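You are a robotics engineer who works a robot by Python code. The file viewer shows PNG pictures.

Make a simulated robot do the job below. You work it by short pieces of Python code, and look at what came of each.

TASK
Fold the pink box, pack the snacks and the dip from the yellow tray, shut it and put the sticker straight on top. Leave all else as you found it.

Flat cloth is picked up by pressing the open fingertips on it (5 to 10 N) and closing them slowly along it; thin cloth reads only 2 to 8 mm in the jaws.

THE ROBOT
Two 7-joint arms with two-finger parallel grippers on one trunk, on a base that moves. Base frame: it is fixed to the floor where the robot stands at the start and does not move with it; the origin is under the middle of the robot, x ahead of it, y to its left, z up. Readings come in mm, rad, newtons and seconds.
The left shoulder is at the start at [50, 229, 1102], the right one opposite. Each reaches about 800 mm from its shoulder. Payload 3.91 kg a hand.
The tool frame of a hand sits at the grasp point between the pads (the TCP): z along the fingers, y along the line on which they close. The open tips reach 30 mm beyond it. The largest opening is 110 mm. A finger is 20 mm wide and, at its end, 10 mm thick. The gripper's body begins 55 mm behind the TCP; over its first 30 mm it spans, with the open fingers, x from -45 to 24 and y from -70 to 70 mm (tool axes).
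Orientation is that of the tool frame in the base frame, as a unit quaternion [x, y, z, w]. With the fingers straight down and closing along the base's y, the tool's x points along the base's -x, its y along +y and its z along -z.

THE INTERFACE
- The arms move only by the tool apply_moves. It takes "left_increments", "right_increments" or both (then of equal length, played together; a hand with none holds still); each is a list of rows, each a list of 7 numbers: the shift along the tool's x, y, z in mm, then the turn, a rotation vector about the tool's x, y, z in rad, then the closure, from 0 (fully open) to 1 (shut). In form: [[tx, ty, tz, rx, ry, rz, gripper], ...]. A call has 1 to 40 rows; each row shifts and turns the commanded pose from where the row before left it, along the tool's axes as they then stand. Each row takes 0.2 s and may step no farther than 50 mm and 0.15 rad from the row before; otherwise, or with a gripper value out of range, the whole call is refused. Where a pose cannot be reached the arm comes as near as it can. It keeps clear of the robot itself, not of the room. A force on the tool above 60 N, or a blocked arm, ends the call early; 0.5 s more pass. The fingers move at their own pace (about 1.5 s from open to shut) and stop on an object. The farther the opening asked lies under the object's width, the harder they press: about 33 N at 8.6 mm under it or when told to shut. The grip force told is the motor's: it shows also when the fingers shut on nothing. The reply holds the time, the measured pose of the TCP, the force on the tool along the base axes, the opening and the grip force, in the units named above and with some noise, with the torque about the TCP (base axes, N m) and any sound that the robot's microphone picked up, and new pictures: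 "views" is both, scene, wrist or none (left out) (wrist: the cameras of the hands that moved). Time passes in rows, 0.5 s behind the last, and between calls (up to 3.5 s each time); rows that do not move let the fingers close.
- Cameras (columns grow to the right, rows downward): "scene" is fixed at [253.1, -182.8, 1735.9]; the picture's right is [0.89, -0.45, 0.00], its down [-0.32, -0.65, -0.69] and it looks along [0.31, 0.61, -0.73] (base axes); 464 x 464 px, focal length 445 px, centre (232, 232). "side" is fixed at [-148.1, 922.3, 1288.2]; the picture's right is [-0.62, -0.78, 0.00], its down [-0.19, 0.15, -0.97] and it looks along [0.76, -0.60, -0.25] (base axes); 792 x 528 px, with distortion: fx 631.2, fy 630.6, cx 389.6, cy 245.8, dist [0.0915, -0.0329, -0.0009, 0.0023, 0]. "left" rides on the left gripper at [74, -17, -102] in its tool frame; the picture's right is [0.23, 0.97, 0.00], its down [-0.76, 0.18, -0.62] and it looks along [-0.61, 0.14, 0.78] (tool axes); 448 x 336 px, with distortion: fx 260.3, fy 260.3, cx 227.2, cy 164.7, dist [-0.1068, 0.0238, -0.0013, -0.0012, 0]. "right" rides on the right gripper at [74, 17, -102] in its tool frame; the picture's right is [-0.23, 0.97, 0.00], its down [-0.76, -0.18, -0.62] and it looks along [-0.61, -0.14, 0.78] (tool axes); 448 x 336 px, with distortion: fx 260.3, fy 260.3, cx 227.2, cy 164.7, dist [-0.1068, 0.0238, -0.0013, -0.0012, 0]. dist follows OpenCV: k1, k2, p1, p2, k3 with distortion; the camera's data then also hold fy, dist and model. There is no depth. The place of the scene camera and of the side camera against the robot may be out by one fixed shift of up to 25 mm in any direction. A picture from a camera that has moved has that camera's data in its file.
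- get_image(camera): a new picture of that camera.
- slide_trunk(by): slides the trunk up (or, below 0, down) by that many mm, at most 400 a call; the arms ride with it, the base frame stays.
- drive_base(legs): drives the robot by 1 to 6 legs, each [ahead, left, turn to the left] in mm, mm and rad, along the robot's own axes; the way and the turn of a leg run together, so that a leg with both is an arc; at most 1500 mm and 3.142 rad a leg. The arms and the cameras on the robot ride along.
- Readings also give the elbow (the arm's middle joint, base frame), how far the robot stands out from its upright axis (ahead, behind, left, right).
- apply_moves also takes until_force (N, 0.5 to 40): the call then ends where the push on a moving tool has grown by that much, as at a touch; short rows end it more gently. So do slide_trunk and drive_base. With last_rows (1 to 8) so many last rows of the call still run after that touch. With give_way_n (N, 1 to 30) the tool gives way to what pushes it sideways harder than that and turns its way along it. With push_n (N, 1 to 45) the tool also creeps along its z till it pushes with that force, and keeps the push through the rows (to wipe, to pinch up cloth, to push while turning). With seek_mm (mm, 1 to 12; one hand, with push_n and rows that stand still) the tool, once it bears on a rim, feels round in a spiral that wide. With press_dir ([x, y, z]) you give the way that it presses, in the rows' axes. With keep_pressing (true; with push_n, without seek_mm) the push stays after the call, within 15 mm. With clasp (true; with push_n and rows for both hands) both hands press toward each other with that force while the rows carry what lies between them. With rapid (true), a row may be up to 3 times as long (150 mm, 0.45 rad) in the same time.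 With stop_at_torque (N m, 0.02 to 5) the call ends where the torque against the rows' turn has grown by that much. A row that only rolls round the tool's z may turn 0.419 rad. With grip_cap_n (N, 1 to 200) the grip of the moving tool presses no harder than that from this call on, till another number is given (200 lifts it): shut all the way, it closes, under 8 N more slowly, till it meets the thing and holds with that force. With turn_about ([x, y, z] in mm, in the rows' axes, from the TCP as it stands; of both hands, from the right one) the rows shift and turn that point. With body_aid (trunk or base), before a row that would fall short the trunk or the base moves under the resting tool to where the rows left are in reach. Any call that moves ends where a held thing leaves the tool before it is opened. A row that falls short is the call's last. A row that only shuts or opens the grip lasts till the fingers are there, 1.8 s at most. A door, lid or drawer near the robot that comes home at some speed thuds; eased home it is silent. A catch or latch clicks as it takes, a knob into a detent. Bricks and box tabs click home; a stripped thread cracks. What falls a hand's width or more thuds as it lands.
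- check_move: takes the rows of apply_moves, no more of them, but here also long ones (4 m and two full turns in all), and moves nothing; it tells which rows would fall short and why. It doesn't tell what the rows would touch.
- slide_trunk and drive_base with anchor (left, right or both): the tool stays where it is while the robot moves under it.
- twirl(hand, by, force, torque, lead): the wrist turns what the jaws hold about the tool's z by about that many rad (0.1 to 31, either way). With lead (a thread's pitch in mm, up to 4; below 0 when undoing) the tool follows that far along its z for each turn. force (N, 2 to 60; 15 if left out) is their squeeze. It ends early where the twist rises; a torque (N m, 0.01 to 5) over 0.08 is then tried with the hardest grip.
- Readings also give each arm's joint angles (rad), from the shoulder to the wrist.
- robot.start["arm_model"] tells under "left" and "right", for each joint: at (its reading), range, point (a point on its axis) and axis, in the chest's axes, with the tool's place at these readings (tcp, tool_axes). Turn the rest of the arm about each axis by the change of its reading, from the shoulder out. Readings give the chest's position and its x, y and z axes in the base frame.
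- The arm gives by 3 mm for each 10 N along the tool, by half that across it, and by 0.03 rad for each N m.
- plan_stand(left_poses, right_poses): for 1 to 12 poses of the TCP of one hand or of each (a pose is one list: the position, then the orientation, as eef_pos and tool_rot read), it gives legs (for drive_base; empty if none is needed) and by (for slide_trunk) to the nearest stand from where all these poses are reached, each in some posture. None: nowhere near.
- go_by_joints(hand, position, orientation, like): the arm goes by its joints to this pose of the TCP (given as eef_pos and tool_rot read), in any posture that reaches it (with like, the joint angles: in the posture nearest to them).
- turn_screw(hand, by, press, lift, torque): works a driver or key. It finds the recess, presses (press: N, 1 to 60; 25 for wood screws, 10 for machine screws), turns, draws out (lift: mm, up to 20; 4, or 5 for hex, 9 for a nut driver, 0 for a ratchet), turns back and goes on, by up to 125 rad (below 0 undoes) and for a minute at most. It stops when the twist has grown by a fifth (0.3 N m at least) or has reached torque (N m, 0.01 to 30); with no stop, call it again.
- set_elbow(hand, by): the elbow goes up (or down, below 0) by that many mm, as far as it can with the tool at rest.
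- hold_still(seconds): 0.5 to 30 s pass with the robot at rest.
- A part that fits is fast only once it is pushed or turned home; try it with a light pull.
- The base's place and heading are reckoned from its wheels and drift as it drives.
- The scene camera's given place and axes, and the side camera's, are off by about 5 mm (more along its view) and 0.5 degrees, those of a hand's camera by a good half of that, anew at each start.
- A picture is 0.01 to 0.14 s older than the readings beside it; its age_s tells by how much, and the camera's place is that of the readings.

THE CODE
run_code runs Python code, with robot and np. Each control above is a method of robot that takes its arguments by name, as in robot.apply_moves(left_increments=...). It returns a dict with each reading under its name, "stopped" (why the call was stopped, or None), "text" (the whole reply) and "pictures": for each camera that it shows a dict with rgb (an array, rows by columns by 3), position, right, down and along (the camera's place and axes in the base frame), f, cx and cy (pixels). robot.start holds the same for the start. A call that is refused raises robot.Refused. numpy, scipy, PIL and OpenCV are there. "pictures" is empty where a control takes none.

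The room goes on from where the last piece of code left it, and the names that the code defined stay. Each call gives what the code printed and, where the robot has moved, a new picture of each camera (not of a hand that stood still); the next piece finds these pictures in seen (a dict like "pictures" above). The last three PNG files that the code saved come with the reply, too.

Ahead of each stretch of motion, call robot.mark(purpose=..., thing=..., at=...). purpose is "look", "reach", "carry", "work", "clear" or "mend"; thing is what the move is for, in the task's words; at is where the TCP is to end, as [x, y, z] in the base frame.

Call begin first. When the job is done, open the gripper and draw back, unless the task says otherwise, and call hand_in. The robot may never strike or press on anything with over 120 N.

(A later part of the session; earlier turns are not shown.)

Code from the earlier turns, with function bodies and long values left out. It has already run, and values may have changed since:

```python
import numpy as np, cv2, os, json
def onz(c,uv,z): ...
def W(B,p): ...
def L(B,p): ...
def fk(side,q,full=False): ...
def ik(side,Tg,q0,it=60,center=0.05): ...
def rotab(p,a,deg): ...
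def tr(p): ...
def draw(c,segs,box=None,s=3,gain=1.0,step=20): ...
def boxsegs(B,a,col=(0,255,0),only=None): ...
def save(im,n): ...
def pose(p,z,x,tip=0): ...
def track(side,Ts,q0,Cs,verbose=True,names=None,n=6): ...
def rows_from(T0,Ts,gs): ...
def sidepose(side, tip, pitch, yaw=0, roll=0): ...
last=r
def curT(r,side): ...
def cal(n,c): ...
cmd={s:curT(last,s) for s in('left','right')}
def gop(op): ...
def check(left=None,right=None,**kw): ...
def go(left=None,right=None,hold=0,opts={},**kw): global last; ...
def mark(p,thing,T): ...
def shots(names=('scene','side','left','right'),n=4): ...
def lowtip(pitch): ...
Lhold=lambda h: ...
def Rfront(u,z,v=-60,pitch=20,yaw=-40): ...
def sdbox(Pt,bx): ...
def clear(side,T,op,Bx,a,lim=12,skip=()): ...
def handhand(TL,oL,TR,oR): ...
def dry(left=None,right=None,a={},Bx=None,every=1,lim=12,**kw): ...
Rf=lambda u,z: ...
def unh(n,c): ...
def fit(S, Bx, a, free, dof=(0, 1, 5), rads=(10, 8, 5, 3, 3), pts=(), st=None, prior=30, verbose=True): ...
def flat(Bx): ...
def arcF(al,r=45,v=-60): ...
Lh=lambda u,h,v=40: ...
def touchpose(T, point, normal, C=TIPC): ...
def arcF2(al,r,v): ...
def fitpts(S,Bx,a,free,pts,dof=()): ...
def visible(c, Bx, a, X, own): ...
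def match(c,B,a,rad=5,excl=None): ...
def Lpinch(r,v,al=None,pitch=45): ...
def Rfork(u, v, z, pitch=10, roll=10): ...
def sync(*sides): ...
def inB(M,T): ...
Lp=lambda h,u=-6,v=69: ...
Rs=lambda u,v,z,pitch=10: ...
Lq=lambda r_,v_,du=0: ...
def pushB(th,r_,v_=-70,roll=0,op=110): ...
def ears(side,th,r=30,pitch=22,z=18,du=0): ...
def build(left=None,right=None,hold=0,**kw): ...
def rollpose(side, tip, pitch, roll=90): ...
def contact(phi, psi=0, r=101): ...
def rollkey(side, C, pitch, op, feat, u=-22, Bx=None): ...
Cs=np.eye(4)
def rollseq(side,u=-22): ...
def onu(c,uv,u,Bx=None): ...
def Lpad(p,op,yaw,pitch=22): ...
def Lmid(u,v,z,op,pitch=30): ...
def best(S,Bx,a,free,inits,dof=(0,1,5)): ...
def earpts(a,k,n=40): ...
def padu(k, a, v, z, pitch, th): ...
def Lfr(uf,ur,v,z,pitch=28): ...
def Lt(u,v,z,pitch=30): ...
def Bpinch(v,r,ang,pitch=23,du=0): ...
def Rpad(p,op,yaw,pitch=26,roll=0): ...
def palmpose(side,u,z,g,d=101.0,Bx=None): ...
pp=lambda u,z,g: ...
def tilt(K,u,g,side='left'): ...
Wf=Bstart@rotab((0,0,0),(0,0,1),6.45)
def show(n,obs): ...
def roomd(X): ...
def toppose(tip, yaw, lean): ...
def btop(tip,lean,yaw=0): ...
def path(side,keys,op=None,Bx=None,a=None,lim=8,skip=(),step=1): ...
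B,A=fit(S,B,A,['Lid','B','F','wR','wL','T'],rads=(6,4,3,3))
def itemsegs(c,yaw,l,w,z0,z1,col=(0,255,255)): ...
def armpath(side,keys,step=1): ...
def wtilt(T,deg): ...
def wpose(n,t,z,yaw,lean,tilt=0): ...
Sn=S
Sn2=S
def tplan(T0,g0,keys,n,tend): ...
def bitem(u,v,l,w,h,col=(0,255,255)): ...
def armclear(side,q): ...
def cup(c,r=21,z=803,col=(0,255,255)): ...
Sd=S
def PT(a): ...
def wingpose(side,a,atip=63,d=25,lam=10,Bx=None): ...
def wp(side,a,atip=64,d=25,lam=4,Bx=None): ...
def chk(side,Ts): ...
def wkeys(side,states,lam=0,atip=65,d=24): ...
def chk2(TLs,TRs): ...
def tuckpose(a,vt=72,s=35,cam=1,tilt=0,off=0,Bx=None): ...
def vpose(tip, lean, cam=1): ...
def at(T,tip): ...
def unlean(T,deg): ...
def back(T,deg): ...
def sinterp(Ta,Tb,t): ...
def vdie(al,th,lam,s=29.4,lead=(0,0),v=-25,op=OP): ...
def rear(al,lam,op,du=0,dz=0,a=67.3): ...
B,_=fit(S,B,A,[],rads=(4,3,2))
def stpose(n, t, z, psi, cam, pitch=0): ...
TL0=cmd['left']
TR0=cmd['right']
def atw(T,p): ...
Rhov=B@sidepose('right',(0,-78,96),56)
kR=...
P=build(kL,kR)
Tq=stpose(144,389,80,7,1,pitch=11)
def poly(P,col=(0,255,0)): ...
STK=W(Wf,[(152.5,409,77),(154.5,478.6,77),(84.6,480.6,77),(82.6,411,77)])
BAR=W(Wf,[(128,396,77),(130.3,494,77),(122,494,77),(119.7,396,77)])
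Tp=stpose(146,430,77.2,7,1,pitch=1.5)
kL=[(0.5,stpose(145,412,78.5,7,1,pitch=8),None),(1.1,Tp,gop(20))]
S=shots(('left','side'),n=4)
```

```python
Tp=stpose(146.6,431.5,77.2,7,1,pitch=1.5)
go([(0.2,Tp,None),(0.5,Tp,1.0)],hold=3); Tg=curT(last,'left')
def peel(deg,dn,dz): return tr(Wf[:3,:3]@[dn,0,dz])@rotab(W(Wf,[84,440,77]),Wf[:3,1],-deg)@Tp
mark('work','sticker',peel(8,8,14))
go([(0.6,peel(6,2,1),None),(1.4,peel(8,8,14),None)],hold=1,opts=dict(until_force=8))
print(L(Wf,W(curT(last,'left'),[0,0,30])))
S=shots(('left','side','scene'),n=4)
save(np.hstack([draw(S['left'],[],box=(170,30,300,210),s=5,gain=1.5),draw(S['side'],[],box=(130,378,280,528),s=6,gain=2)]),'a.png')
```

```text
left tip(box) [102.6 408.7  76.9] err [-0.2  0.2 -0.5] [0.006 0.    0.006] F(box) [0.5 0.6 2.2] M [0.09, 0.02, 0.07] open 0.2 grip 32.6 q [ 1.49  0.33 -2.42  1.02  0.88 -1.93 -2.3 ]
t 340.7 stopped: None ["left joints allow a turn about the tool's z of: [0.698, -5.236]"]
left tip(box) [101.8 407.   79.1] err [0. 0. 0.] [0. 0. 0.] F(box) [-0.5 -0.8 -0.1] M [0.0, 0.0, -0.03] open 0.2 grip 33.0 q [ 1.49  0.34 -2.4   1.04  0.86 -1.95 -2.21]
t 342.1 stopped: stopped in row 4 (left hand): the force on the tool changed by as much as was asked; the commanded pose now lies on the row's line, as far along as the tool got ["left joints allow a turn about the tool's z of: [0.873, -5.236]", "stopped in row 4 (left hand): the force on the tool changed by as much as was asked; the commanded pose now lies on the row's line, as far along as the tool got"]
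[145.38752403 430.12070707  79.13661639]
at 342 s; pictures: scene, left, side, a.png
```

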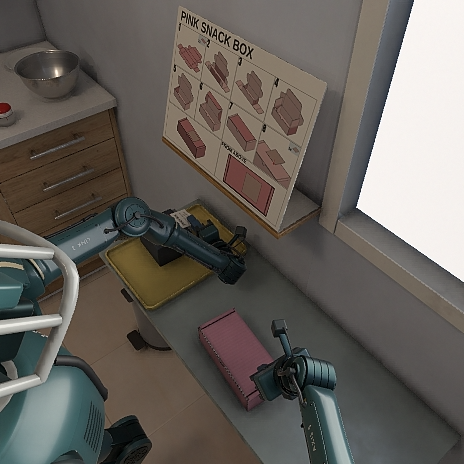

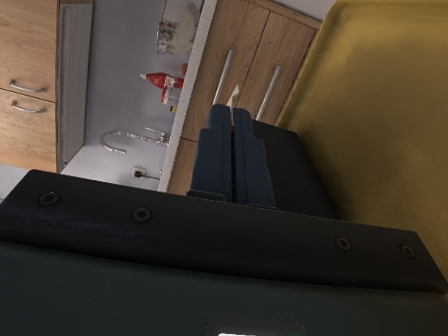

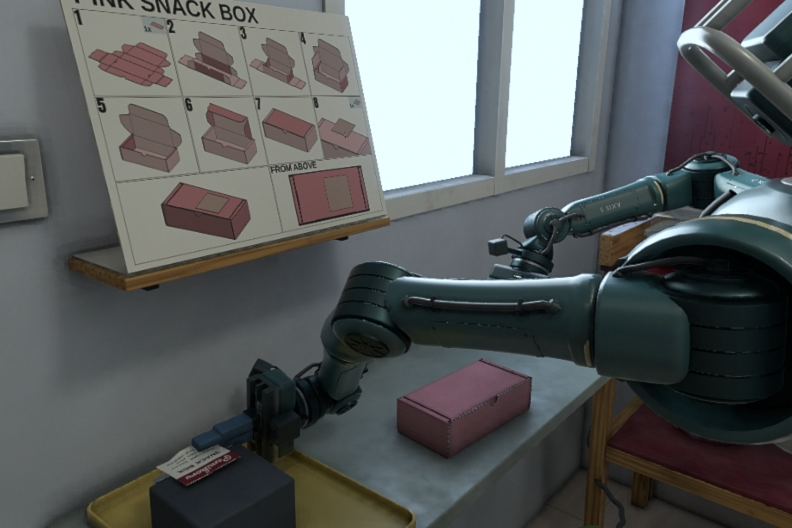

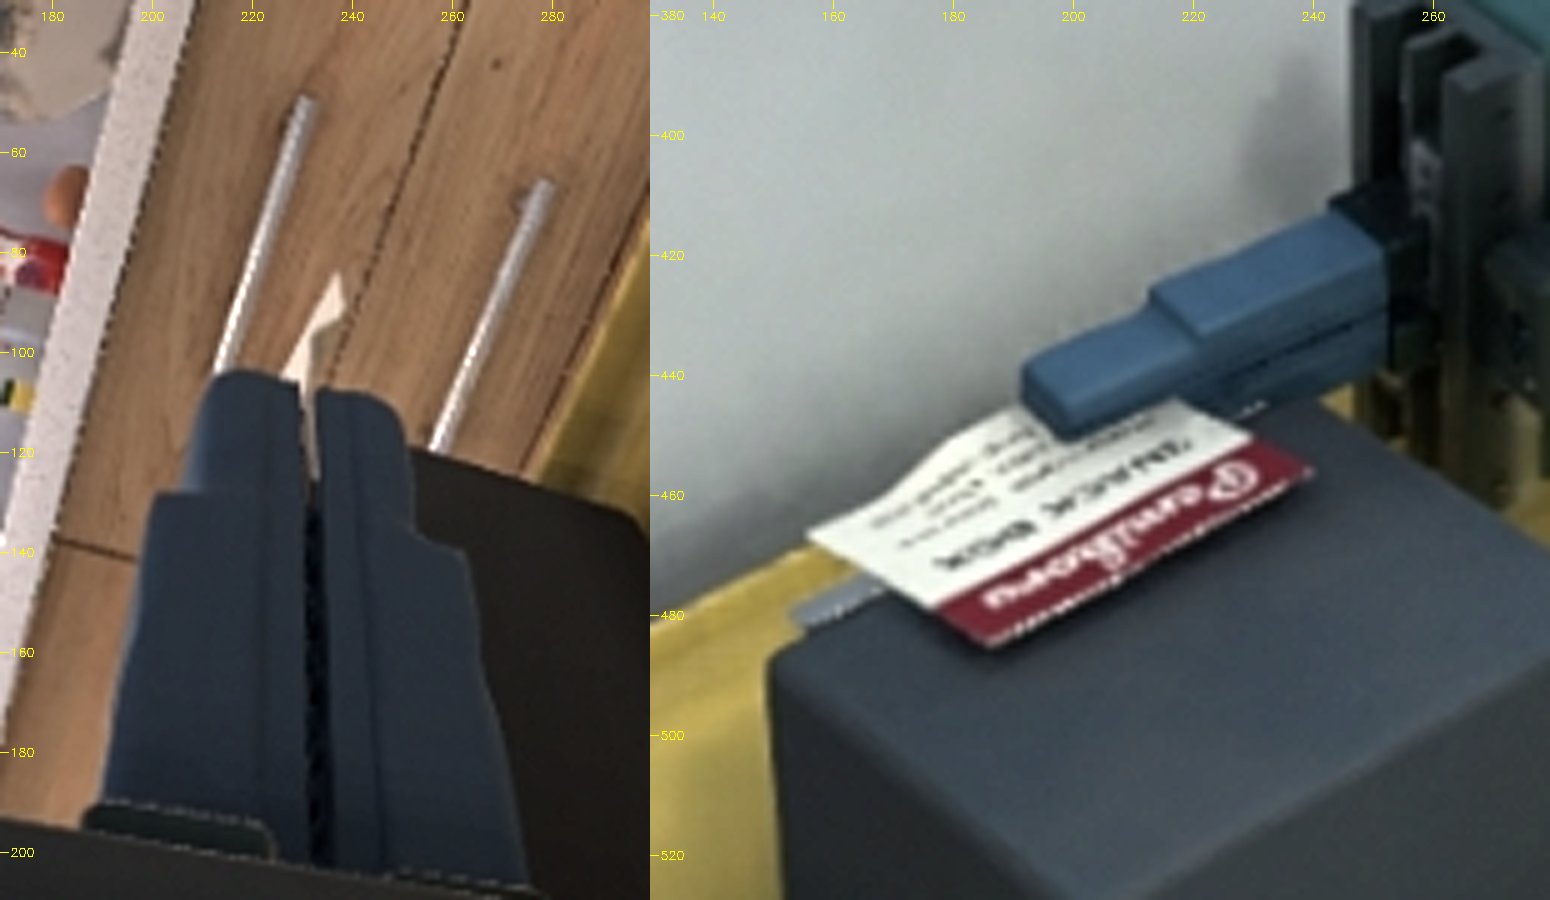

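```python
Sk=Wf@tr((119.8,444.8,77))@rotab((0,0,0),(0,0,1),-1.65); rel=np.linalg.inv(Sk)@Tg
def stick(beta,dz=0,du=0,dv=0,yaw=0,roll=0):
    return B@tr((1+du,-20+dv,55+dz))@rotab((0,0,0),(0,0,1),yaw)@rotab((0,-35,0),(1,0,0),beta)@rotab((0,0,0),(0,1,0),roll)@rotab((0,0,0),(0,0,1),180)@rel
SC=W(np.linalg.inv(rel),[(x,y,0) for x in(-35,0,35) for y in(-35,0,35)])
Hs=stick(27,20); print(L(B,W(Hs,[0,0,30])),clear('left',stick(27,0),2,B,A,20),clear('left',stick(24,0),2,B,A,20))
def swing(p,az,pitch):  # az: pointing direction in wall frame, 90=+t, 0=+n, -90=-t; camera on the right of the pointing direction
    return Wf@tr(p)@rotab((0,0,0),(0,0,1),az)@rotab((0,0,0),(0,1,0),pitch)@pose((0,0,0),(1,0,0),(0,-1,0),30)
print(L(Wf,W(Hs,[0,0,30])),Wf[:3,:3].T@Hs[:3,2],Wf[:3,:3].T@Hs[:3,0],Wf[:3,:3].T@cmd['left'][:3,0])
kL=[(0.7,swing((146,426,104),82,5),None),(1.4,swing((150,375,122),62,20),None),(2.1,swing((135,305,122),32,38),None),(2.8,swing((100,225,118),-3,48),None),(3.5,swing((55,140,116),-40,44),None),(4.2,swing((5,70,112),-76,34),None),(4.9,Hs,None)]
path('left',kL,lim=20); armpath('left',kL); check(kL)
P=build(kL)['left'][0]
for T in P[::2]:
    X=W(T,SC); print({k:round(float(v)) for k,v in roomd(X).items() if v<30},L(B,X)[:,2].min().round(),handhand(T,2,cmd['right'],0),end=' | ')
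track('left',[k[1] for k in kL]+[stick(27,0)],last['left_joint angles'],Cs);
```

```text
[-25.87582817 -12.82436007  96.32876109] [(11.6, 'body', 'wL'), (12.0, 'body', 'Lid'), (13.6, 'body', 'F'), (13.7, 'body', 'iL'), (14.1, 'body', 'sL'), (14.4, 'body', 'T'), (14.4, 'f+', 'Lid')] [(4.5, 'body', 'Lid'), (4.6, 'body', 'wL'), (6.6, 'body', 'iL'), (7.1, 'body', 'sL'), (7.5, 'body', 'T'), (7.7, 'body', 'F'), (8.5, 'body', 'oL')]
[-21.19504416  24.14469293  96.32876109] [-0.16991679 -0.86624508 -0.469838  ] [-0.98440426  0.17124834  0.04027723] [ 0.9892354  -0.11220316  0.09393494]
0 [102. 407.  81.] [(-0.9, 'f+', 'sticker'), (-0.9, 'f-', 'sticker'), (-0.4, 'f+2', 'sticker'), (-0.4, 'f-2', 'sticker')]
1 [102. 406.  86.] [(-1.0, 'f+', 'sticker'), (0.1, 'f+2', 'sticker'), (3.7, 'f+2', 'disp'), (4.0, 'f-', 'sticker')]
2 [102. 405.  92.] [(0.5, 'f+', 'sticker'), (0.7, 'f+2', 'sticker'), (3.3, 'f+2', 'disp'), (5.7, 'f+', 'disp')]
3 [102. 404.  98.] [(5.3, 'f+2', 'sticker'), (7.3, 'f+', 'sticker'), (7.5, 'f+2', 'disp'), (11.0, 'f+', 'disp')]
4 [103. 403. 104.] [(11.7, 'f+2', 'sticker'), (13.0, 'f+', 'sticker'), (13.0, 'f+2', 'disp'), (16.1, 'f+', 'disp')]
5 [104. 399. 109.] [(17.6, 'f+', 'sticker'), (18.3, 'f+2', 'disp'), (18.4, 'f+2', 'sticker')]
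21 [ 83. 191. 117.] [ 2.28  0.71 -2.57  2.17  0.76 -0.67 -3.  ] 10.7 {}
22 [ 74. 173. 117.] [ 2.29  0.7  -2.57  2.19  0.68 -0.57 -3.  ] 24.8 {}
23 [ 64. 156. 116.] [ 2.3   0.69 -2.57  2.2   0.57 -0.48 -3.  ] 34.5 {}
24 [ 55. 140. 116.] [ 2.29  0.7  -2.57  2.2   0.46 -0.4  -3.  ] 37.8 {}
25 [ 45. 125. 116.] [ 2.27  0.72 -2.57  2.19  0.33 -0.31 -3.  ] 34.8 {}
26 [ 34. 110. 115.] [ 2.24  0.73 -2.57  2.18  0.12 -0.21 -2.94] 31.2 {}
27 [ 23.  95. 114.] [ 2.19  0.75 -2.57  2.15 -0.19 -0.12 -2.75] 15.7 {}
35 rows: left hand would fall short: row 22, 23, 24, 25 (row 22: joint 3, 7 at its end (1 is at the shoulder); short by 3.0 mm and 0.035 rad; another posture of the arm reaches the last pose; with body_aid the robot looks for a place from which the rows are in reach)
{'disp': -5, 'sticker': 0} 75.0 224.4 | {'disp': 8, 'sticker': 7} 88.0 223.0 | {'disp': 21, 'sticker': 20} 101.0 218.7 | {'disp': 27, 'sticker': 26} 106.0 208.3 | {'disp': 29, 'sticker': 27} 107.0 194.3 | {'disp': 28, 'sticker': 25} 105.0 176.6 | {'disp': 23, 'sticker': 22} 100.0 169.8 | {'disp': 19} 93.0 183.9 | {} 88.0 174.7 | {} 84.0 162.7 | {} 83.0 150.5 | {} 83.0 142.1 | {} 84.0 151.6 | {} 85.0 137.2 | {} 86.0 109.5 | {} 85.0 86.3 | {} 79.0 63.4 | {} 75.0 51.4 | 0 [ 1.53  0.44 -2.23  1.16  0.74 -2.   -2.38] err 0.0 elbow [337. 346. -25.] wrist [ 543.  213. -198.]
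1 [ 1.72  0.59 -2.19  1.61  0.73 -1.84 -2.42] err 0.0 elbow [315. 388.  28.] wrist [ 483.  190. -124.]
2 [ 1.84  0.81 -2.12  1.96  0.73 -1.48 -2.71] err 0.0 elbow [272. 441.  50.] wrist [416. 203. -63.]
3 [ 2.17  0.79 -2.44  2.13  0.85 -0.91 -3.  ] err 1.7 elbow [247. 439. 116.] wrist [379. 218. -39.]
4 [ 2.29  0.7  -2.57  2.2   0.46 -0.4  -3.  ] err 62.2 elbow [245. 420. 149.] wrist [360. 211. -34.]
5 [ 1.95  0.87 -2.34  2.07 -0.69  0.11 -2.51] err 57.3 elbow [251. 456.  65.] wrist [385. 233. -86.]
6 [ 1.14  0.82 -1.4   1.79 -0.95  0.77 -2.66] err 0.0 elbow [257. 441. -91.] wrist [ 444.  208. -121.]
7 [ 0.88  0.75 -1.11  1.76 -1.16  0.91 -2.6 ] err 0.0 elbow [ 240.  428. -145.] wrist [ 444.  208. -141.]
at 342 s; pictures: scene, side
```

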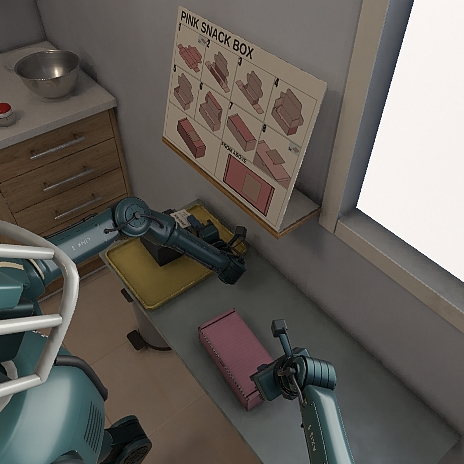

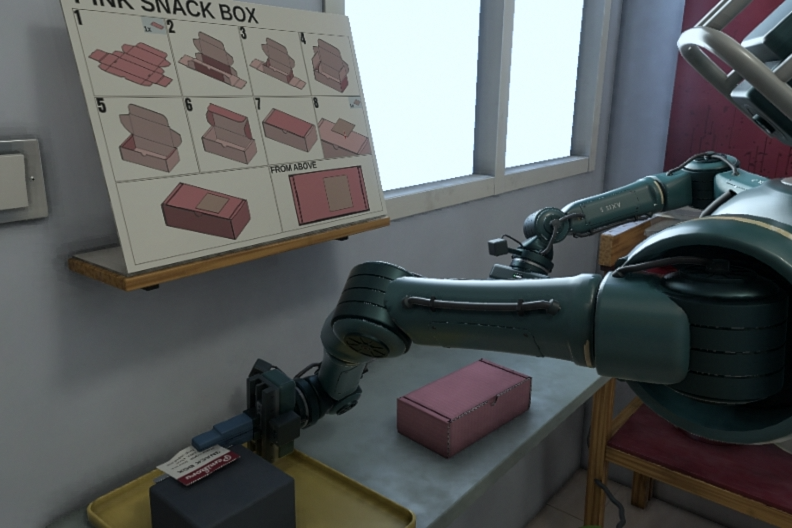

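```python
am=robot.start['arm_model']['left']
print({k:(v if k!='joints' else None) for k,v in am.items()} if isinstance(am,dict) else am)
print('rel',rel.round(2)); print('SC',np.round(SC,1))
print('Wf',Wf.round(3)); print('B',B.round(3)); print('B in wall',(np.linalg.inv(Wf)@B).round(3))
cs=shots()
save(np.hstack([cv2.resize(cs['scene']['rgb'],(792,792)),cv2.resize(cs['side']['rgb'],(1188,792))]),'a.png')
save(np.hstack([cv2.resize(cs['left']['rgb'],None,fx=2,fy=2),cv2.resize(cs['right']['rgb'],None,fx=2,fy=2)]),'b.png')
```

```text
{'at': [0.88872, 1.43274, -0.46059, 1.86157, 1.61111, -2.0101, 0.38816], 'range': [[-1.15192, 2.96706], [-0.40143, 2.56563], [-2.56563, 2.56563], [0.03491, 2.51327], [-2.86234, 2.86234], [-2.00713, 2.00713], [-3.00197, 3.00197]], 'point': [[50.0, 164.6, 0.0], [50.0, 229.0, 0.0], [59.9, 321.1, -8.1], [101.3, 534.8, -18.5], [188.9, 520.6, 23.0], [359.8, 450.7, 109.8], [359.8, 450.7, 54.8]], 'axis': [[0.0, -1.0, 0.0], [0.6303, 0.0, 0.7763], [-0.1069, -0.9905, 0.0868], [0.4087, -0.1233, -0.9043], [-0.8377, 0.3426, -0.4253], [-0.3785, -0.9256, -0.0002], [-0.0001, -0.0002, 1.0]], 'slides': [False, False, False, False, False, False, False], 'tcp': [359.8, 450.7, -80.2], 'tool_axes': [[-1.0, -0.0001, -0.0001], [-0.0001, 1.0, 0.0002], [0.0001, 0.0002, -1.0]]}
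rel [[ 1.000e+00 -0.000e+00  9.000e-02  2.424e+01]
 [-9.000e-02 -2.000e-02  1.000e+00 -4.214e+01]
 [ 0.000e+00 -1.000e+00 -2.000e-02  4.500e-01]
 [ 0.000e+00  0.000e+00  0.000e+00  1.000e+00]]
SC [[-59.6   0.4   1.9]
 [-62.7  -0.3  36.8]
 [-65.8  -1.   71.6]
 [-24.8   0.3   5. ]
 [-27.8  -0.4  39.9]
 [-30.9  -1.   74.7]
 [ 10.1   0.3   8.1]
 [  7.   -0.4  42.9]
 [  3.9  -1.1  77.8]]
Wf [[ 9.78000e-01 -2.07000e-01  0.00000e+00  4.79643e+02]
 [ 2.07000e-01  9.78000e-01  0.00000e+00  2.27355e+02]
 [ 0.00000e+00  0.00000e+00  1.00000e+00  7.83548e+02]
 [ 0.00000e+00  0.00000e+00  0.00000e+00  1.00000e+00]]
B [[ 9.93000e-01 -1.14000e-01  0.00000e+00  4.78148e+02]
 [ 1.14000e-01  9.93000e-01  0.00000e+00  2.62283e+02]
 [ 0.00000e+00  0.00000e+00  1.00000e+00  7.83548e+02]
 [ 0.00000e+00  0.00000e+00  0.00000e+00  1.00000e+00]]
B in wall [[ 0.996  0.094  0.     5.772]
 [-0.094  0.996  0.    34.48 ]
 [ 0.     0.     1.     0.   ]
 [ 0.     0.     0.     1.   ]]
at 342 s; pictures: a.png, b.png
```

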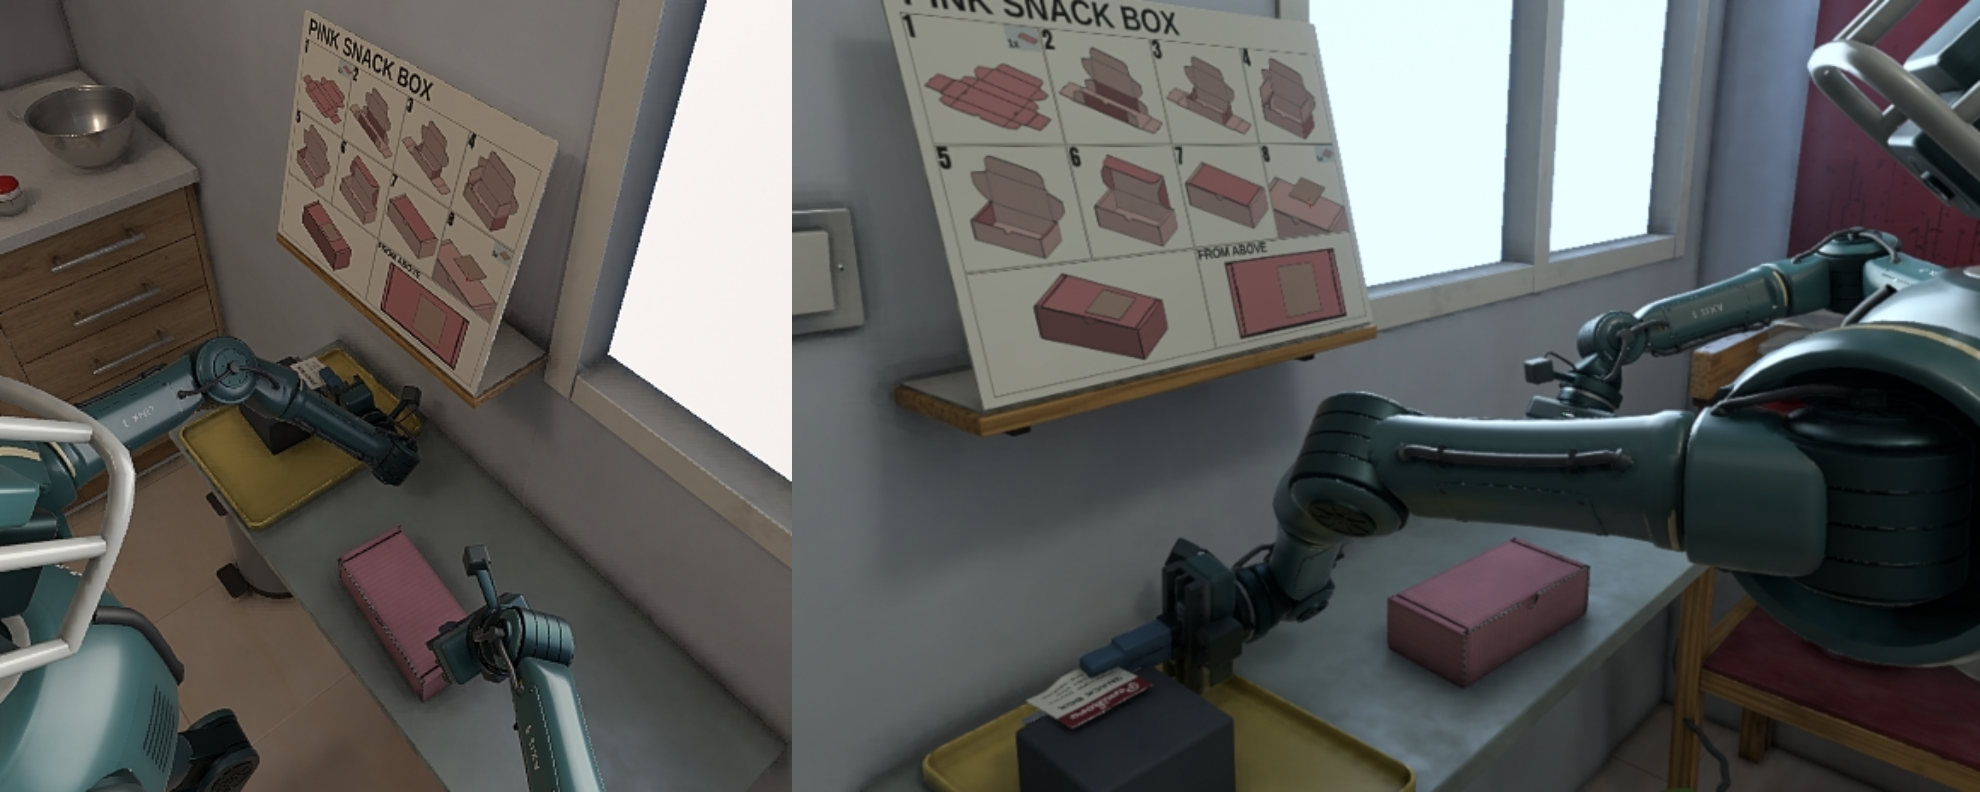

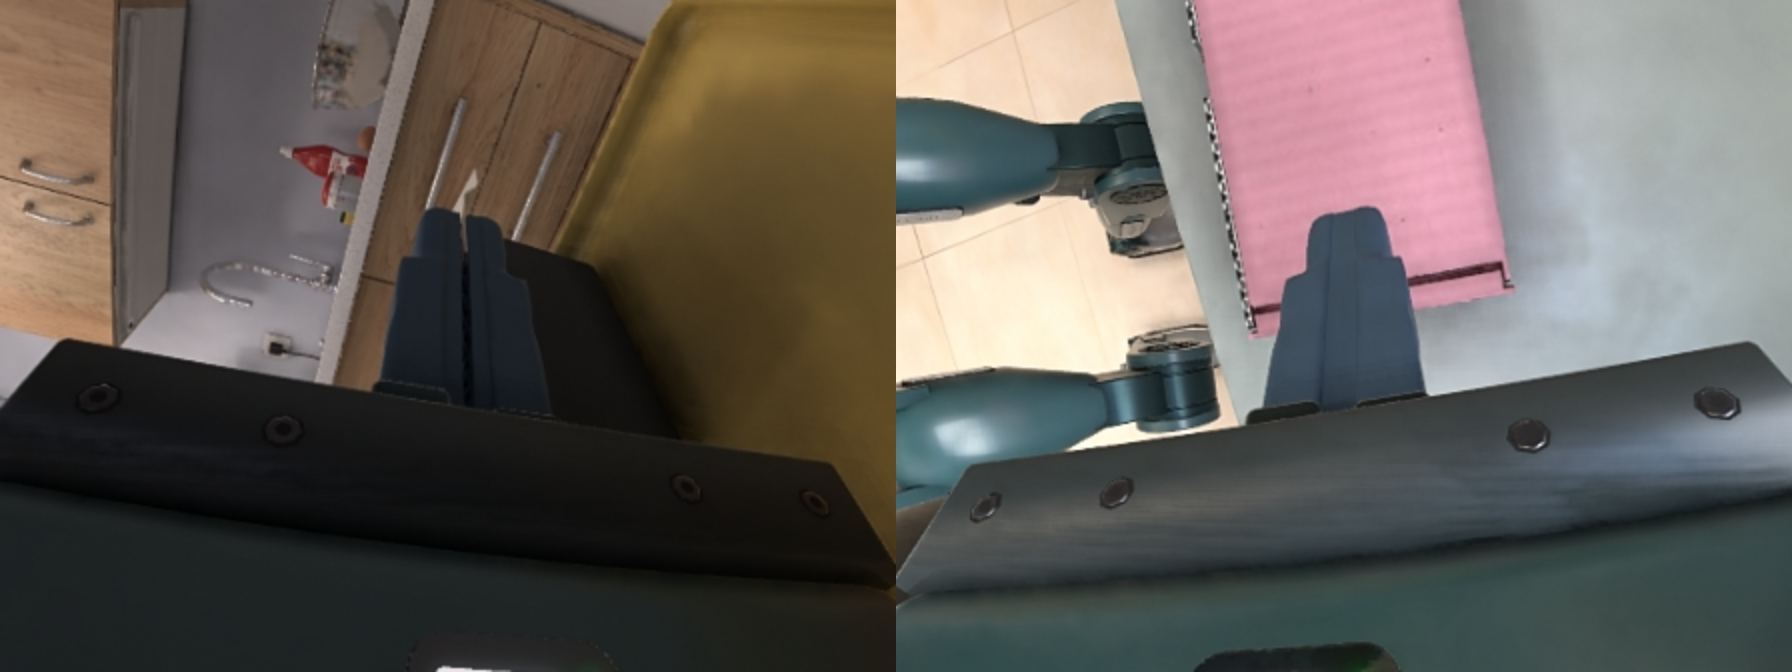

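```python
Hs=stick(27,20)
print('Hs tip wall',L(Wf,W(Hs,[0,0,30])).round(0),'z dir wall',(Wf[:3,:3].T@Hs[:3,2]).round(2),'x dir',(Wf[:3,:3].T@Hs[:3,0]).round(2))
def mk(pm,zs=(104,128,140,145,140,125)):
    return [(0.7,swing((146,426,zs[0]),82,5),None),
            (1.4,swing((148,375,zs[1]),62,pm[0]),None),
            (2.1,swing((130,305,zs[2]),32,pm[1]),None),
            (2.8,swing((95,225,zs[3]),-3,pm[2]),None),
            (3.5,swing((55,140,zs[4]),-40,pm[3]),None),
            (4.2,swing((5,70,zs[5]),-76,pm[4]),None),
            (4.9,Hs,None)]
def qtrack(keys,side='left',step=2):
    P=build(**{side:keys})[side]; q=np.array(last[side+'_joint angles']); Ci=np.linalg.inv(Cs)
    for i,T in enumerate(P[0]):
        q,ep,er=ik(side,Ci@T,q,it=25)
        Tq,pts,axs=fk(side,q,True); Pw=L(Wf,W(Cs,pts))
        if i%step==0 or i==len(P[0])-1: print(i,L(Wf,W(T,[0,0,30])).round(0),q.round(2),round(ep,1),'elb',Pw[3].round(0),'wr',Pw[5].round(0),armclear(side,q),'stz',L(Wf,W(T,SC))[:,2].min().round(0))
for pm in [(20,38,48,44,34),(25,50,68,65,45),(25,55,75,72,50)]:
    k=mk(pm); print(pm); check(k); qtrack(k)
```

```text
s the last pose; with body_aid the robot looks for a place from which the rows are in reach)
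0 [145. 430.  81.] [ 1.46  0.36 -2.31  1.03  0.78 -1.98 -2.25] 0.0 elb [-72. 344. 275.] wr [120. 211.  85.] {} stz 75.0
2 [145. 429.  92.] [ 1.47  0.41 -2.24  1.08  0.72 -2.01 -2.33] 0.0 elb [-74. 356. 280.] wr [119. 210. 102.] {} stz 88.0
4 [146. 426. 104.] [ 1.52  0.44 -2.22  1.16  0.74 -2.01 -2.38] 0.0 elb [-75. 366. 295.] wr [115. 209. 123.] {} stz 101.0
6 [147. 413. 114.] [ 1.61  0.49 -2.22  1.33  0.75 -1.97 -2.39] 0.0 elb [-79. 381. 318.] wr [ 97. 202. 152.] {} stz 107.0
8 [148. 388. 124.] [ 1.7   0.56 -2.21  1.54  0.75 -1.89 -2.4 ] 0.0 elb [-87. 401. 344.] wr [ 66. 194. 188.] {} stz 111.0
10 [147. 363. 131.] [ 1.77  0.63 -2.18  1.71  0.74 -1.79 -2.46] 0.0 elb [-98. 421. 361.] wr [ 36. 193. 218.] {} stz 114.0
12 [140. 335. 137.] [ 1.84  0.73 -2.15  1.87  0.73 -1.66 -2.58] 0.0 elb [-115.  447.  374.] wr [  6. 202. 249.] {} stz 113.0
14 [130. 305. 140.] [ 1.89  0.82 -2.11  1.99  0.77 -1.5  -2.73] 0.0 elb [-133.  470.  381.] wr [-17. 213. 275.] {} stz 111.0
16 [118. 274. 143.] [ 1.95  0.88 -2.11  2.07  0.83 -1.34 -2.91] 0.0 elb [-148.  484.  388.] wr [-34. 222. 294.] {} stz 111.0
18 [103. 241. 145.] [ 2.18  0.83 -2.35  2.13  0.92 -1.05 -3.  ] 0.0 elb [-161.  477.  434.] wr [-47. 230. 306.] {} stz 111.0
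20 [ 87. 208. 145.] [ 2.37  0.7  -2.57  2.17  0.92 -0.74 -3.  ] 11.6 elb [-170.  451.  484.] wr [-58. 230. 314.] {} stz 110.0
22 [ 72. 173. 143.] [ 2.42  0.67 -2.57  2.21  0.78 -0.52 -3.  ] 46.8 elb [-175.  442.  497.] wr [-69. 220. 325.] {} stz 109.0
24 [ 55. 140. 140.] [ 2.41  0.67 -2.57  2.22  0.55 -0.35 -3.  ] 58.5 elb [-173.  442.  495.] wr [-72. 220. 320.] {} stz 108.0
26 [ 34. 109. 136.] [ 2.33  0.71 -2.57  2.19  0.19 -0.18 -2.95] 44.1 elb [-165.  453.  474.] wr [-64. 231. 299.] {} stz 106.0
28 [ 13.  82. 129.] [ 2.15  0.8  -2.52  2.13 -0.46  0.01 -2.57] 0.0 elb [-154.  472.  430.] wr [-49. 250. 258.] {} stz 102.0
30 [ -2.  58. 119.] [ 1.71  0.94 -2.02  2.02 -0.93  0.32 -2.38] 0.0 elb [-150.  497.  338.] wr [-27. 242. 237.] {} stz 95.0
32 [-15.  35. 104.] [ 1.27  0.89 -1.55  1.87 -0.95  0.63 -2.58] 0.0 elb [-145.  484.  259.] wr [  2. 226. 213.] {} stz 82.0
34 [-21.  24.  96.] [ 1.08  0.81 -1.31  1.79 -1.01  0.81 -2.62] 0.0 elb [-146.  467.  216.] wr [ 16. 215. 200.] {} stz 75.0
(25, 50, 68, 65, 45)
39 rows: left hand would fall short: row 20, 21, 22, 23, 24, 25, 26, 27, 28 (row 20: joint 3, 7 at its end (1 is at the shoulder); short by 12.0 mm and 0.122 rad; another posture of the arm reaches the last pose; with body_aid the robot looks for a place from which the rows are in reach)
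0 [145. 430.  81.] [ 1.46  0.36 -2.31  1.03  0.78 -1.98 -2.25] 0.0 elb [-72. 343. 275.] wr [120. 211.  85.] {} stz 75.0
2 [145. 429.  89.] [ 1.46  0.4  -2.23  1.07  0.72 -2.01 -2.32] 0.1 elb [-74. 355. 277.] wr [120. 211.  98.] {} stz 85.0
4 [146. 427. 101.] [ 1.51  0.43 -2.23  1.14  0.73 -2.01 -2.37] 0.3 elb [-75. 363. 291.] wr [117. 209. 118.] {} stz 98.0
6 [147. 420. 111.] [ 1.58  0.48 -2.22  1.26  0.75 -1.98 -2.39] 0.0 elb [-77. 376. 310.] wr [106. 206. 143.] {} stz 105.0
8 [148. 400. 120.] [ 1.67  0.55 -2.2   1.46  0.78 -1.91 -2.4 ] 0.0 elb [-85. 397. 336.] wr [ 81. 200. 181.] {} stz 108.0
10 [148. 377. 128.] [ 1.75  0.62 -2.17  1.63  0.8  -1.81 -2.45] 0.0 elb [-96. 418. 357.] wr [ 56. 199. 219.] {} stz 109.0
12 [145. 354. 133.] [ 1.82  0.71 -2.13  1.76  0.83 -1.69 -2.56] 0.0 elb [-111.  441.  370.] wr [ 34. 206. 252.] {} stz 108.0
14 [138. 328. 137.] [ 1.87  0.8  -2.07  1.87  0.9  -1.53 -2.73] 0.0 elb [-130.  466.  379.] wr [ 16. 220. 286.] {} stz 106.0
16 [129. 301. 140.] [ 1.92  0.86 -2.04  1.91  1.04 -1.4  -2.94] 0.0 elb [-143.  480.  385.] wr [ 10. 231. 312.] {} stz 104.0
18 [117. 273. 143.] [ 2.19  0.77 -2.34  1.91  1.32 -1.1  -3.  ] 0.0 elb [-153.  462.  445.] wr [ 11. 237. 332.] {} stz 102.0
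20 [104. 243. 145.] [ 2.25  0.74 -2.39  1.89  1.53 -0.98 -3.  ] 0.1 elb [-157.  455.  460.] wr [ 13. 236. 345.] {} stz 102.0
22 [ 90. 215. 145.] [ 2.15  0.78 -2.22  1.9   1.55 -1.05 -3.  ] 0.2 elb [-150.  463.  437.] wr [ 10. 224. 349.] {} stz 101.0
24 [ 76. 183. 143.] [ 2.1   0.78 -2.15  1.93  1.56 -1.02 -3.  ] 0.3 elb [-145.  462.  428.] wr [ -1. 211. 348.] {} stz 99.0
26 [ 62. 152. 141.] [ 2.07  0.78 -2.11  1.97  1.56 -0.95 -3.  ] 0.4 elb [-141.  461.  423.] wr [-12. 202. 342.] {} stz 98.0
28 [ 45. 124. 138.] [ 2.05  0.79 -2.11  2.02  1.56 -0.83 -3.  ] 0.5 elb [-141.  464.  418.] wr [-24. 200. 333.] {} stz 96.0
30 [ 25.  98. 133.] [ 2.01  0.83 -2.13  2.07  1.58 -0.64 -3.  ] 0.7 elb [-145.  475.  405.] wr [-35. 211. 312.] {} stz 95.0
32 [  8.  74. 127.] [ 1.72  0.93 -1.87  2.07  1.62 -0.61 -3.  ] 0.9 elb [-147.  493.  344.] wr [-35. 220. 286.] {} stz 93.0
34 [ -4.  53. 116.] [ 1.12  0.9  -1.25  1.99  1.67 -0.83 -3.  ] 0.7 elb [-157.  488.  236.] wr [-18. 222. 256.] {} stz 87.0
36 [-16.  33. 103.] [ 0.64  0.6  -0.66  1.85  1.63 -1.22 -3.  ] 0.9 elb [-185.  426.  119.] wr [  8. 219. 218.] {} stz 79.0
38 [-21.  24.  96.] [ 0.53  0.45 -0.5   1.79  1.58 -1.37 -3.  ] 0.8 elb [-200.  389.   85.] wr [ 16. 215. 200.] {} stz 75.0
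(25, 55, 75, 72, 50)
40 rows: left hand would fall short: row 19, 20, 21, 22, 23, 24, 25, 26, 27, 28, 29 (row 19: joint 3, 7 at its end (1 is at the shoulder); short by 9.0 mm and 0.105 rad; another posture of the arm reaches the last pose; with body_aid the robot looks for a place from which the rows are in reach)
0 [145. 430.  80.] [ 1.46  0.36 -2.31  1.03  0.78 -1.98 -2.25] 0.0 elb [-72. 343. 275.] wr [120. 211.  85.] {} stz 75.0
2 [145. 429.  89.] [ 1.46  0.4  -2.23  1.07  0.72 -2.01 -2.32] 0.1 elb [-74. 355. 277.] wr [120. 211.  98.] {} stz 85.0
4 [146. 427. 100.] [ 1.51  0.43 -2.23  1.14  0.73 -2.01 -2.36] 0.3 elb [-74. 362. 290.] wr [117. 209. 116.] {} stz 98.0
6 [147. 421. 110.] [ 1.57  0.47 -2.22  1.25  0.75 -1.99 -2.39] 0.0 elb [-77. 374. 308.] wr [107. 206. 139.] {} stz 105.0
8 [148. 403. 119.] [ 1.66  0.54 -2.2   1.44  0.77 -1.92 -2.39] 0.0 elb [-84. 394. 333.] wr [ 83. 200. 176.] {} stz 108.0
10 [148. 380. 127.] [ 1.74  0.61 -2.17  1.61  0.79 -1.82 -2.44] 0.0 elb [-95. 415. 354.] wr [ 59. 199. 214.] {} stz 109.0
12 [146. 358. 132.] [ 1.81  0.7  -2.13  1.73  0.84 -1.7  -2.55] 0.0 elb [-109.  437.  369.] wr [ 40. 205. 250.] {} stz 108.0
14 [140. 333. 137.] [ 1.87  0.8  -2.06  1.83  0.95 -1.54 -2.74] 0.0 elb [-128.  464.  379.] wr [ 26. 222. 289.] {} stz 104.0
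16 [131. 307. 140.] [ 1.91  0.86 -2.01  1.85  1.1  -1.41 -2.98] 0.0 elb [-143.  480.  384.] wr [ 23. 238. 319.] {} stz 102.0
18 [120. 280. 142.] [ 2.16  0.78 -2.29  1.83  1.41 -1.15 -3.  ] 0.0 elb [-151.  464.  437.] wr [ 28. 243. 339.] {} stz 100.0
20 [107. 251. 144.] [ 2.08  0.81 -2.14  1.79  1.56 -1.19 -3.  ] 0.2 elb [-146.  469.  420.] wr [ 37. 241. 352.] {} stz 99.0
22 [ 94. 223. 145.] [ 1.93  0.82 -1.93  1.78  1.57 -1.29 -3.  ] 0.2 elb [-137.  469.  394.] wr [ 37. 227. 357.] {} stz 99.0
24 [ 81. 193. 144.] [ 1.87  0.8  -1.85  1.81  1.57 -1.29 -3.  ] 0.3 elb [-129.  464.  384.] wr [ 27. 208. 357.] {} stz 98.0
26 [ 67. 162. 142.] [ 1.84  0.78 -1.81  1.86  1.57 -1.25 -3.  ] 0.3 elb [-124.  458.  378.] wr [ 13. 192. 353.] {} stz 96.0
28 [ 52. 134. 139.] [ 1.82  0.77 -1.79  1.91  1.57 -1.18 -3.  ] 0.4 elb [-122.  456.  375.] wr [ -1. 182. 348.] {} stz 94.0
30 [ 33. 108. 135.] [ 1.81  0.81 -1.82  1.99  1.57 -1.01 -3.  ] 0.5 elb [-128.  465.  370.] wr [-18. 188. 334.] {} stz 92.0
32 [ 14.  84. 129.] [ 1.74  0.87 -1.81  2.04  1.59 -0.82 -3.  ] 0.6 elb [-135.  479.  353.] wr [-29. 201. 310.] {} stz 90.0
34 [  1.  62. 122.] [ 1.49  0.9  -1.6   2.03  1.63 -0.77 -3.  ] 0.7 elb [-141.  487.  302.] wr [-26. 210. 283.] {} stz 88.0
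36 [-11.  41. 109.] [ 0.89  0.78 -0.97  1.92  1.67 -1.01 -3.  ] 0.7 elb [-163.  464.  182.] wr [ -4. 217. 242.] {} stz 81.0
38 [-20.  26.  98.] [ 0.57  0.5  -0.55  1.8   1.61 -1.33 -3.  ] 0.9 elb [-194.  400.   95.] wr [ 16. 216. 205.] {} stz 76.0
39 [-21.  24.  96.] [ 0.53  0.45 -0.5   1.79  1.59 -1.37 -3.  ] 0.8 elb [-200.  389.   85.] wr [ 16. 215. 200.] {} stz 75.0
at 342 s; pictures: scene, side
```

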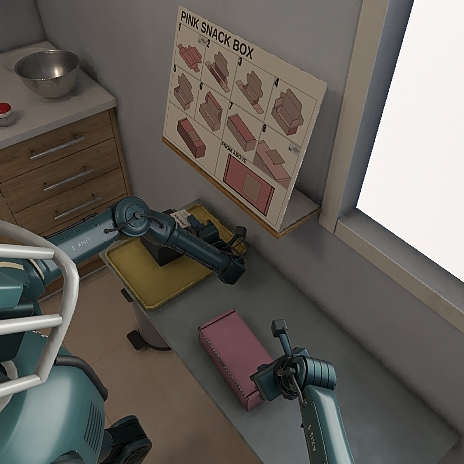

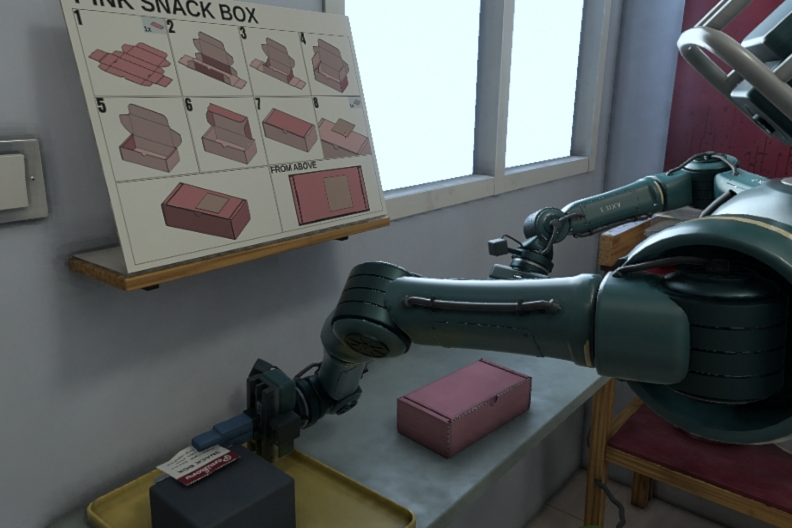

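```python
def ck(keys):
    P=build(left=keys)['left']; t=robot.check_move(left_increments=rows_from(cmd['left'],*P)[:40])['text']; return len(P[0]),t[:230]
for pm in [(10,14,18,20,24),(12,20,25,28,28),(15,26,32,34,30),(18,32,40,38,30)]:
    k=mk(pm,zs=(104,120,122,120,116,110)); print(pm,ck(k))
k=mk((12,20,25,28,28),zs=(104,120,122,120,116,110)); qtrack(k)
k=mk((10,14,18,20,24),zs=(104,120,122,120,116,110)); qtrack(k,step=3)
```

```text
(10, 14, 18, 20, 24) (33, 'every row is in reach')
(12, 20, 25, 28, 28) (33, 'every row is in reach')
(15, 26, 32, 34, 30) (33, 'every row is in reach')
(18, 32, 40, 38, 30) (34, 'every row is in reach')
0 [145. 430.  81.] [ 1.46  0.37 -2.31  1.03  0.78 -1.98 -2.26] 0.0 elb [-72. 344. 276.] wr [120. 211.  86.] {} stz 76.0
2 [146. 428.  94.] [ 1.48  0.41 -2.24  1.1   0.73 -2.01 -2.33] 0.0 elb [-74. 357. 283.] wr [119. 210. 105.] {} stz 90.0
4 [146. 425. 105.] [ 1.53  0.45 -2.23  1.18  0.74 -2.   -2.38] 0.0 elb [-75. 367. 297.] wr [114. 209. 126.] {} stz 102.0
6 [147. 408. 113.] [ 1.6   0.49 -2.23  1.35  0.72 -1.98 -2.38] 0.0 elb [-78. 379. 317.] wr [ 90. 198. 145.] {} stz 108.0
8 [148. 381. 119.] [ 1.67  0.53 -2.24  1.54  0.67 -1.92 -2.36] 0.0 elb [-83. 392. 334.] wr [ 54. 186. 163.] {} stz 111.0
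10 [145. 354. 122.] [ 1.71  0.58 -2.24  1.73  0.58 -1.86 -2.39] 0.0 elb [-90. 408. 345.] wr [ 17. 183. 176.] {} stz 111.0
12 [136. 323. 122.] [ 1.74  0.67 -2.23  1.92  0.46 -1.77 -2.46] 0.0 elb [-103.  431.  351.] wr [-25. 189. 190.] {} stz 109.0
14 [125. 291. 121.] [ 1.75  0.76 -2.21  2.07  0.33 -1.64 -2.56] 0.0 elb [-117.  456.  350.] wr [-59. 201. 201.] {} stz 105.0
16 [110. 257. 121.] [ 1.75  0.86 -2.2   2.2   0.2  -1.46 -2.68] 0.0 elb [-136.  481.  347.] wr [-88. 218. 208.] {} stz 103.0
18 [ 94. 222. 120.] [ 1.77  0.95 -2.22  2.28  0.1  -1.23 -2.8 ] 0.0 elb [-155.  501.  346.] wr [-105.  237.  213.] {} stz 101.0
20 [ 78. 186. 118.] [ 1.84  1.   -2.29  2.3   0.04 -0.95 -2.89] 0.0 elb [-168.  512.  354.] wr [-107.  252.  217.] {} stz 98.0
22 [ 60. 150. 117.] [ 1.95  0.98 -2.42  2.27 -0.06 -0.65 -2.89] 0.0 elb [-170.  510.  374.] wr [-98. 263. 219.] {} stz 95.0
24 [ 40. 117. 115.] [ 2.02  0.93 -2.5   2.21 -0.31 -0.37 -2.74] 0.0 elb [-164.  501.  390.] wr [-82. 268. 218.] {} stz 93.0
26 [ 16.  87. 112.] [ 1.91  0.95 -2.36  2.13 -0.74 -0.08 -2.47] 0.0 elb [-161.  503.  370.] wr [-59. 266. 215.] {} stz 91.0
28 [ -0.  61. 108.] [ 1.42  1.01 -1.76  2.02 -1.06  0.34 -2.38] 0.0 elb [-165.  510.  289.] wr [-32. 253. 212.] {} stz 87.0
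30 [-14.  36. 101.] [ 1.15  0.89 -1.42  1.87 -1.02  0.66 -2.56] 0.0 elb [-154.  485.  237.] wr [  0. 229. 204.] {} stz 79.0
32 [-21.  24.  96.] [ 1.02  0.8  -1.24  1.79 -1.07  0.85 -2.6 ] 0.0 elb [-150.  465.  205.] wr [ 16. 215. 200.] {} stz 75.0
0 [145. 430.  81.] [ 1.46  0.37 -2.31  1.03  0.78 -1.98 -2.26] 0.0 elb [-72. 344. 276.] wr [120. 211.  86.] {} stz 76.0
3 [146. 427. 100.] [ 1.51  0.43 -2.23  1.14  0.73 -2.01 -2.36] 0.2 elb [-74. 362. 290.] wr [118. 210. 117.] {} stz 97.0
6 [147. 408. 114.] [ 1.6   0.48 -2.24  1.34  0.72 -1.98 -2.37] 0.0 elb [-78. 378. 315.] wr [ 90. 198. 142.] {} stz 108.0
9 [148. 368. 121.] [ 1.68  0.54 -2.26  1.62  0.61 -1.92 -2.36] 0.0 elb [-84. 394. 337.] wr [ 36. 182. 161.] {} stz 113.0
12 [136. 323. 122.] [ 1.71  0.64 -2.26  1.9   0.38 -1.83 -2.42] 0.0 elb [-97. 423. 343.] wr [-29. 186. 172.] {} stz 113.0
15 [118. 275. 121.] [ 1.69  0.79 -2.22  2.13  0.11 -1.65 -2.57] 0.0 elb [-120.  462.  335.] wr [-83. 206. 181.] {} stz 109.0
18 [ 94. 222. 120.] [ 1.66  0.96 -2.2   2.27 -0.11 -1.31 -2.74] 0.0 elb [-154.  502.  326.] wr [-115.  237.  188.] {} stz 106.0
21 [ 69. 167. 118.] [ 1.69  1.07 -2.23  2.28 -0.29 -0.84 -2.82] 0.0 elb [-179.  524.  327.] wr [-114.  265.  190.] {} stz 103.0
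24 [ 39. 117. 114.] [ 1.79  1.05 -2.31  2.21 -0.51 -0.39 -2.71] 0.0 elb [-178.  522.  343.] wr [-89. 276. 194.] {} stz 98.0
27 [  7.  73. 110.] [ 1.38  1.07 -1.77  2.07 -1.12  0.19 -2.33] 0.0 elb [-181.  523.  285.] wr [-48. 267. 199.] {} stz 92.0
30 [-14.  36. 101.] [ 1.05  0.88 -1.3   1.87 -1.07  0.7  -2.55] 0.0 elb [-161.  485.  219.] wr [  0. 231. 200.] {} stz 80.0
32 [-21.  24.  96.] [ 0.97  0.78 -1.17  1.79 -1.11  0.88 -2.57] 0.0 elb [-154.  463.  195.] wr [ 16. 215. 200.] {} stz 75.0
at 342 s; pictures: scene, side
```

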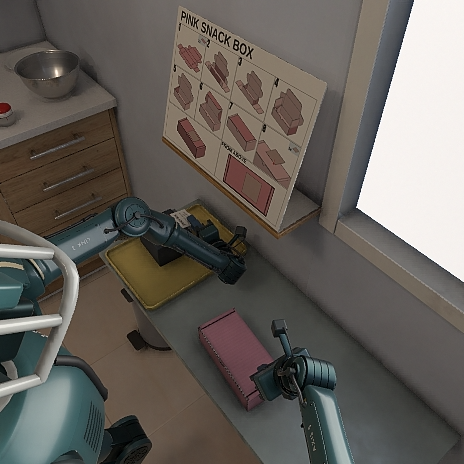

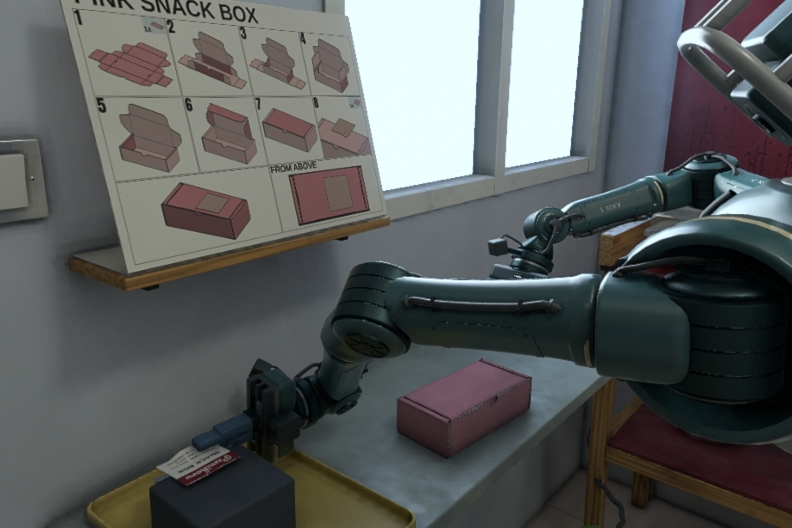

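```python
Hs=stick(27,22)
kL=mk((12,20,25,28,28),zs=(104,120,122,120,118,113))
print(ck(kL))
path('left',kL,lim=25,skip=())
P=build(left=kL)['left']
```

```text
(33, 'every row is in reach')
0 [102. 407.  81.] [(-0.6, 'f+', 'sticker'), (-0.6, 'f-', 'sticker'), (-0.0, 'f+2', 'sticker'), (-0.0, 'f-2', 'sticker')]
1 [102. 406.  87.] [(-0.4, 'f+', 'sticker'), (-0.3, 'f+2', 'sticker'), (3.6, 'f+2', 'disp'), (5.0, 'f-', 'sticker')]
2 [102. 405.  94.] [(1.0, 'f+2', 'sticker'), (2.2, 'f+', 'sticker'), (3.5, 'f+2', 'disp'), (6.8, 'f+', 'disp')]
3 [102. 404. 100.] [(7.3, 'f+2', 'sticker'), (9.1, 'f+', 'sticker'), (9.3, 'f+2', 'disp'), (12.7, 'f+', 'disp')]
4 [103. 402. 105.] [(13.2, 'f+2', 'sticker'), (14.2, 'f+', 'sticker'), (14.3, 'f+2', 'disp'), (17.3, 'f+', 'disp')]
5 [104. 396. 109.] [(18.4, 'f+', 'sticker'), (18.9, 'f+2', 'disp'), (20.2, 'f+2', 'sticker'), (21.5, 'f+', 'disp')]
6 [106. 385. 113.] [(22.5, 'f+', 'sticker'), (23.4, 'f+2', 'disp')]
at 342 s; pictures: scene, side
```

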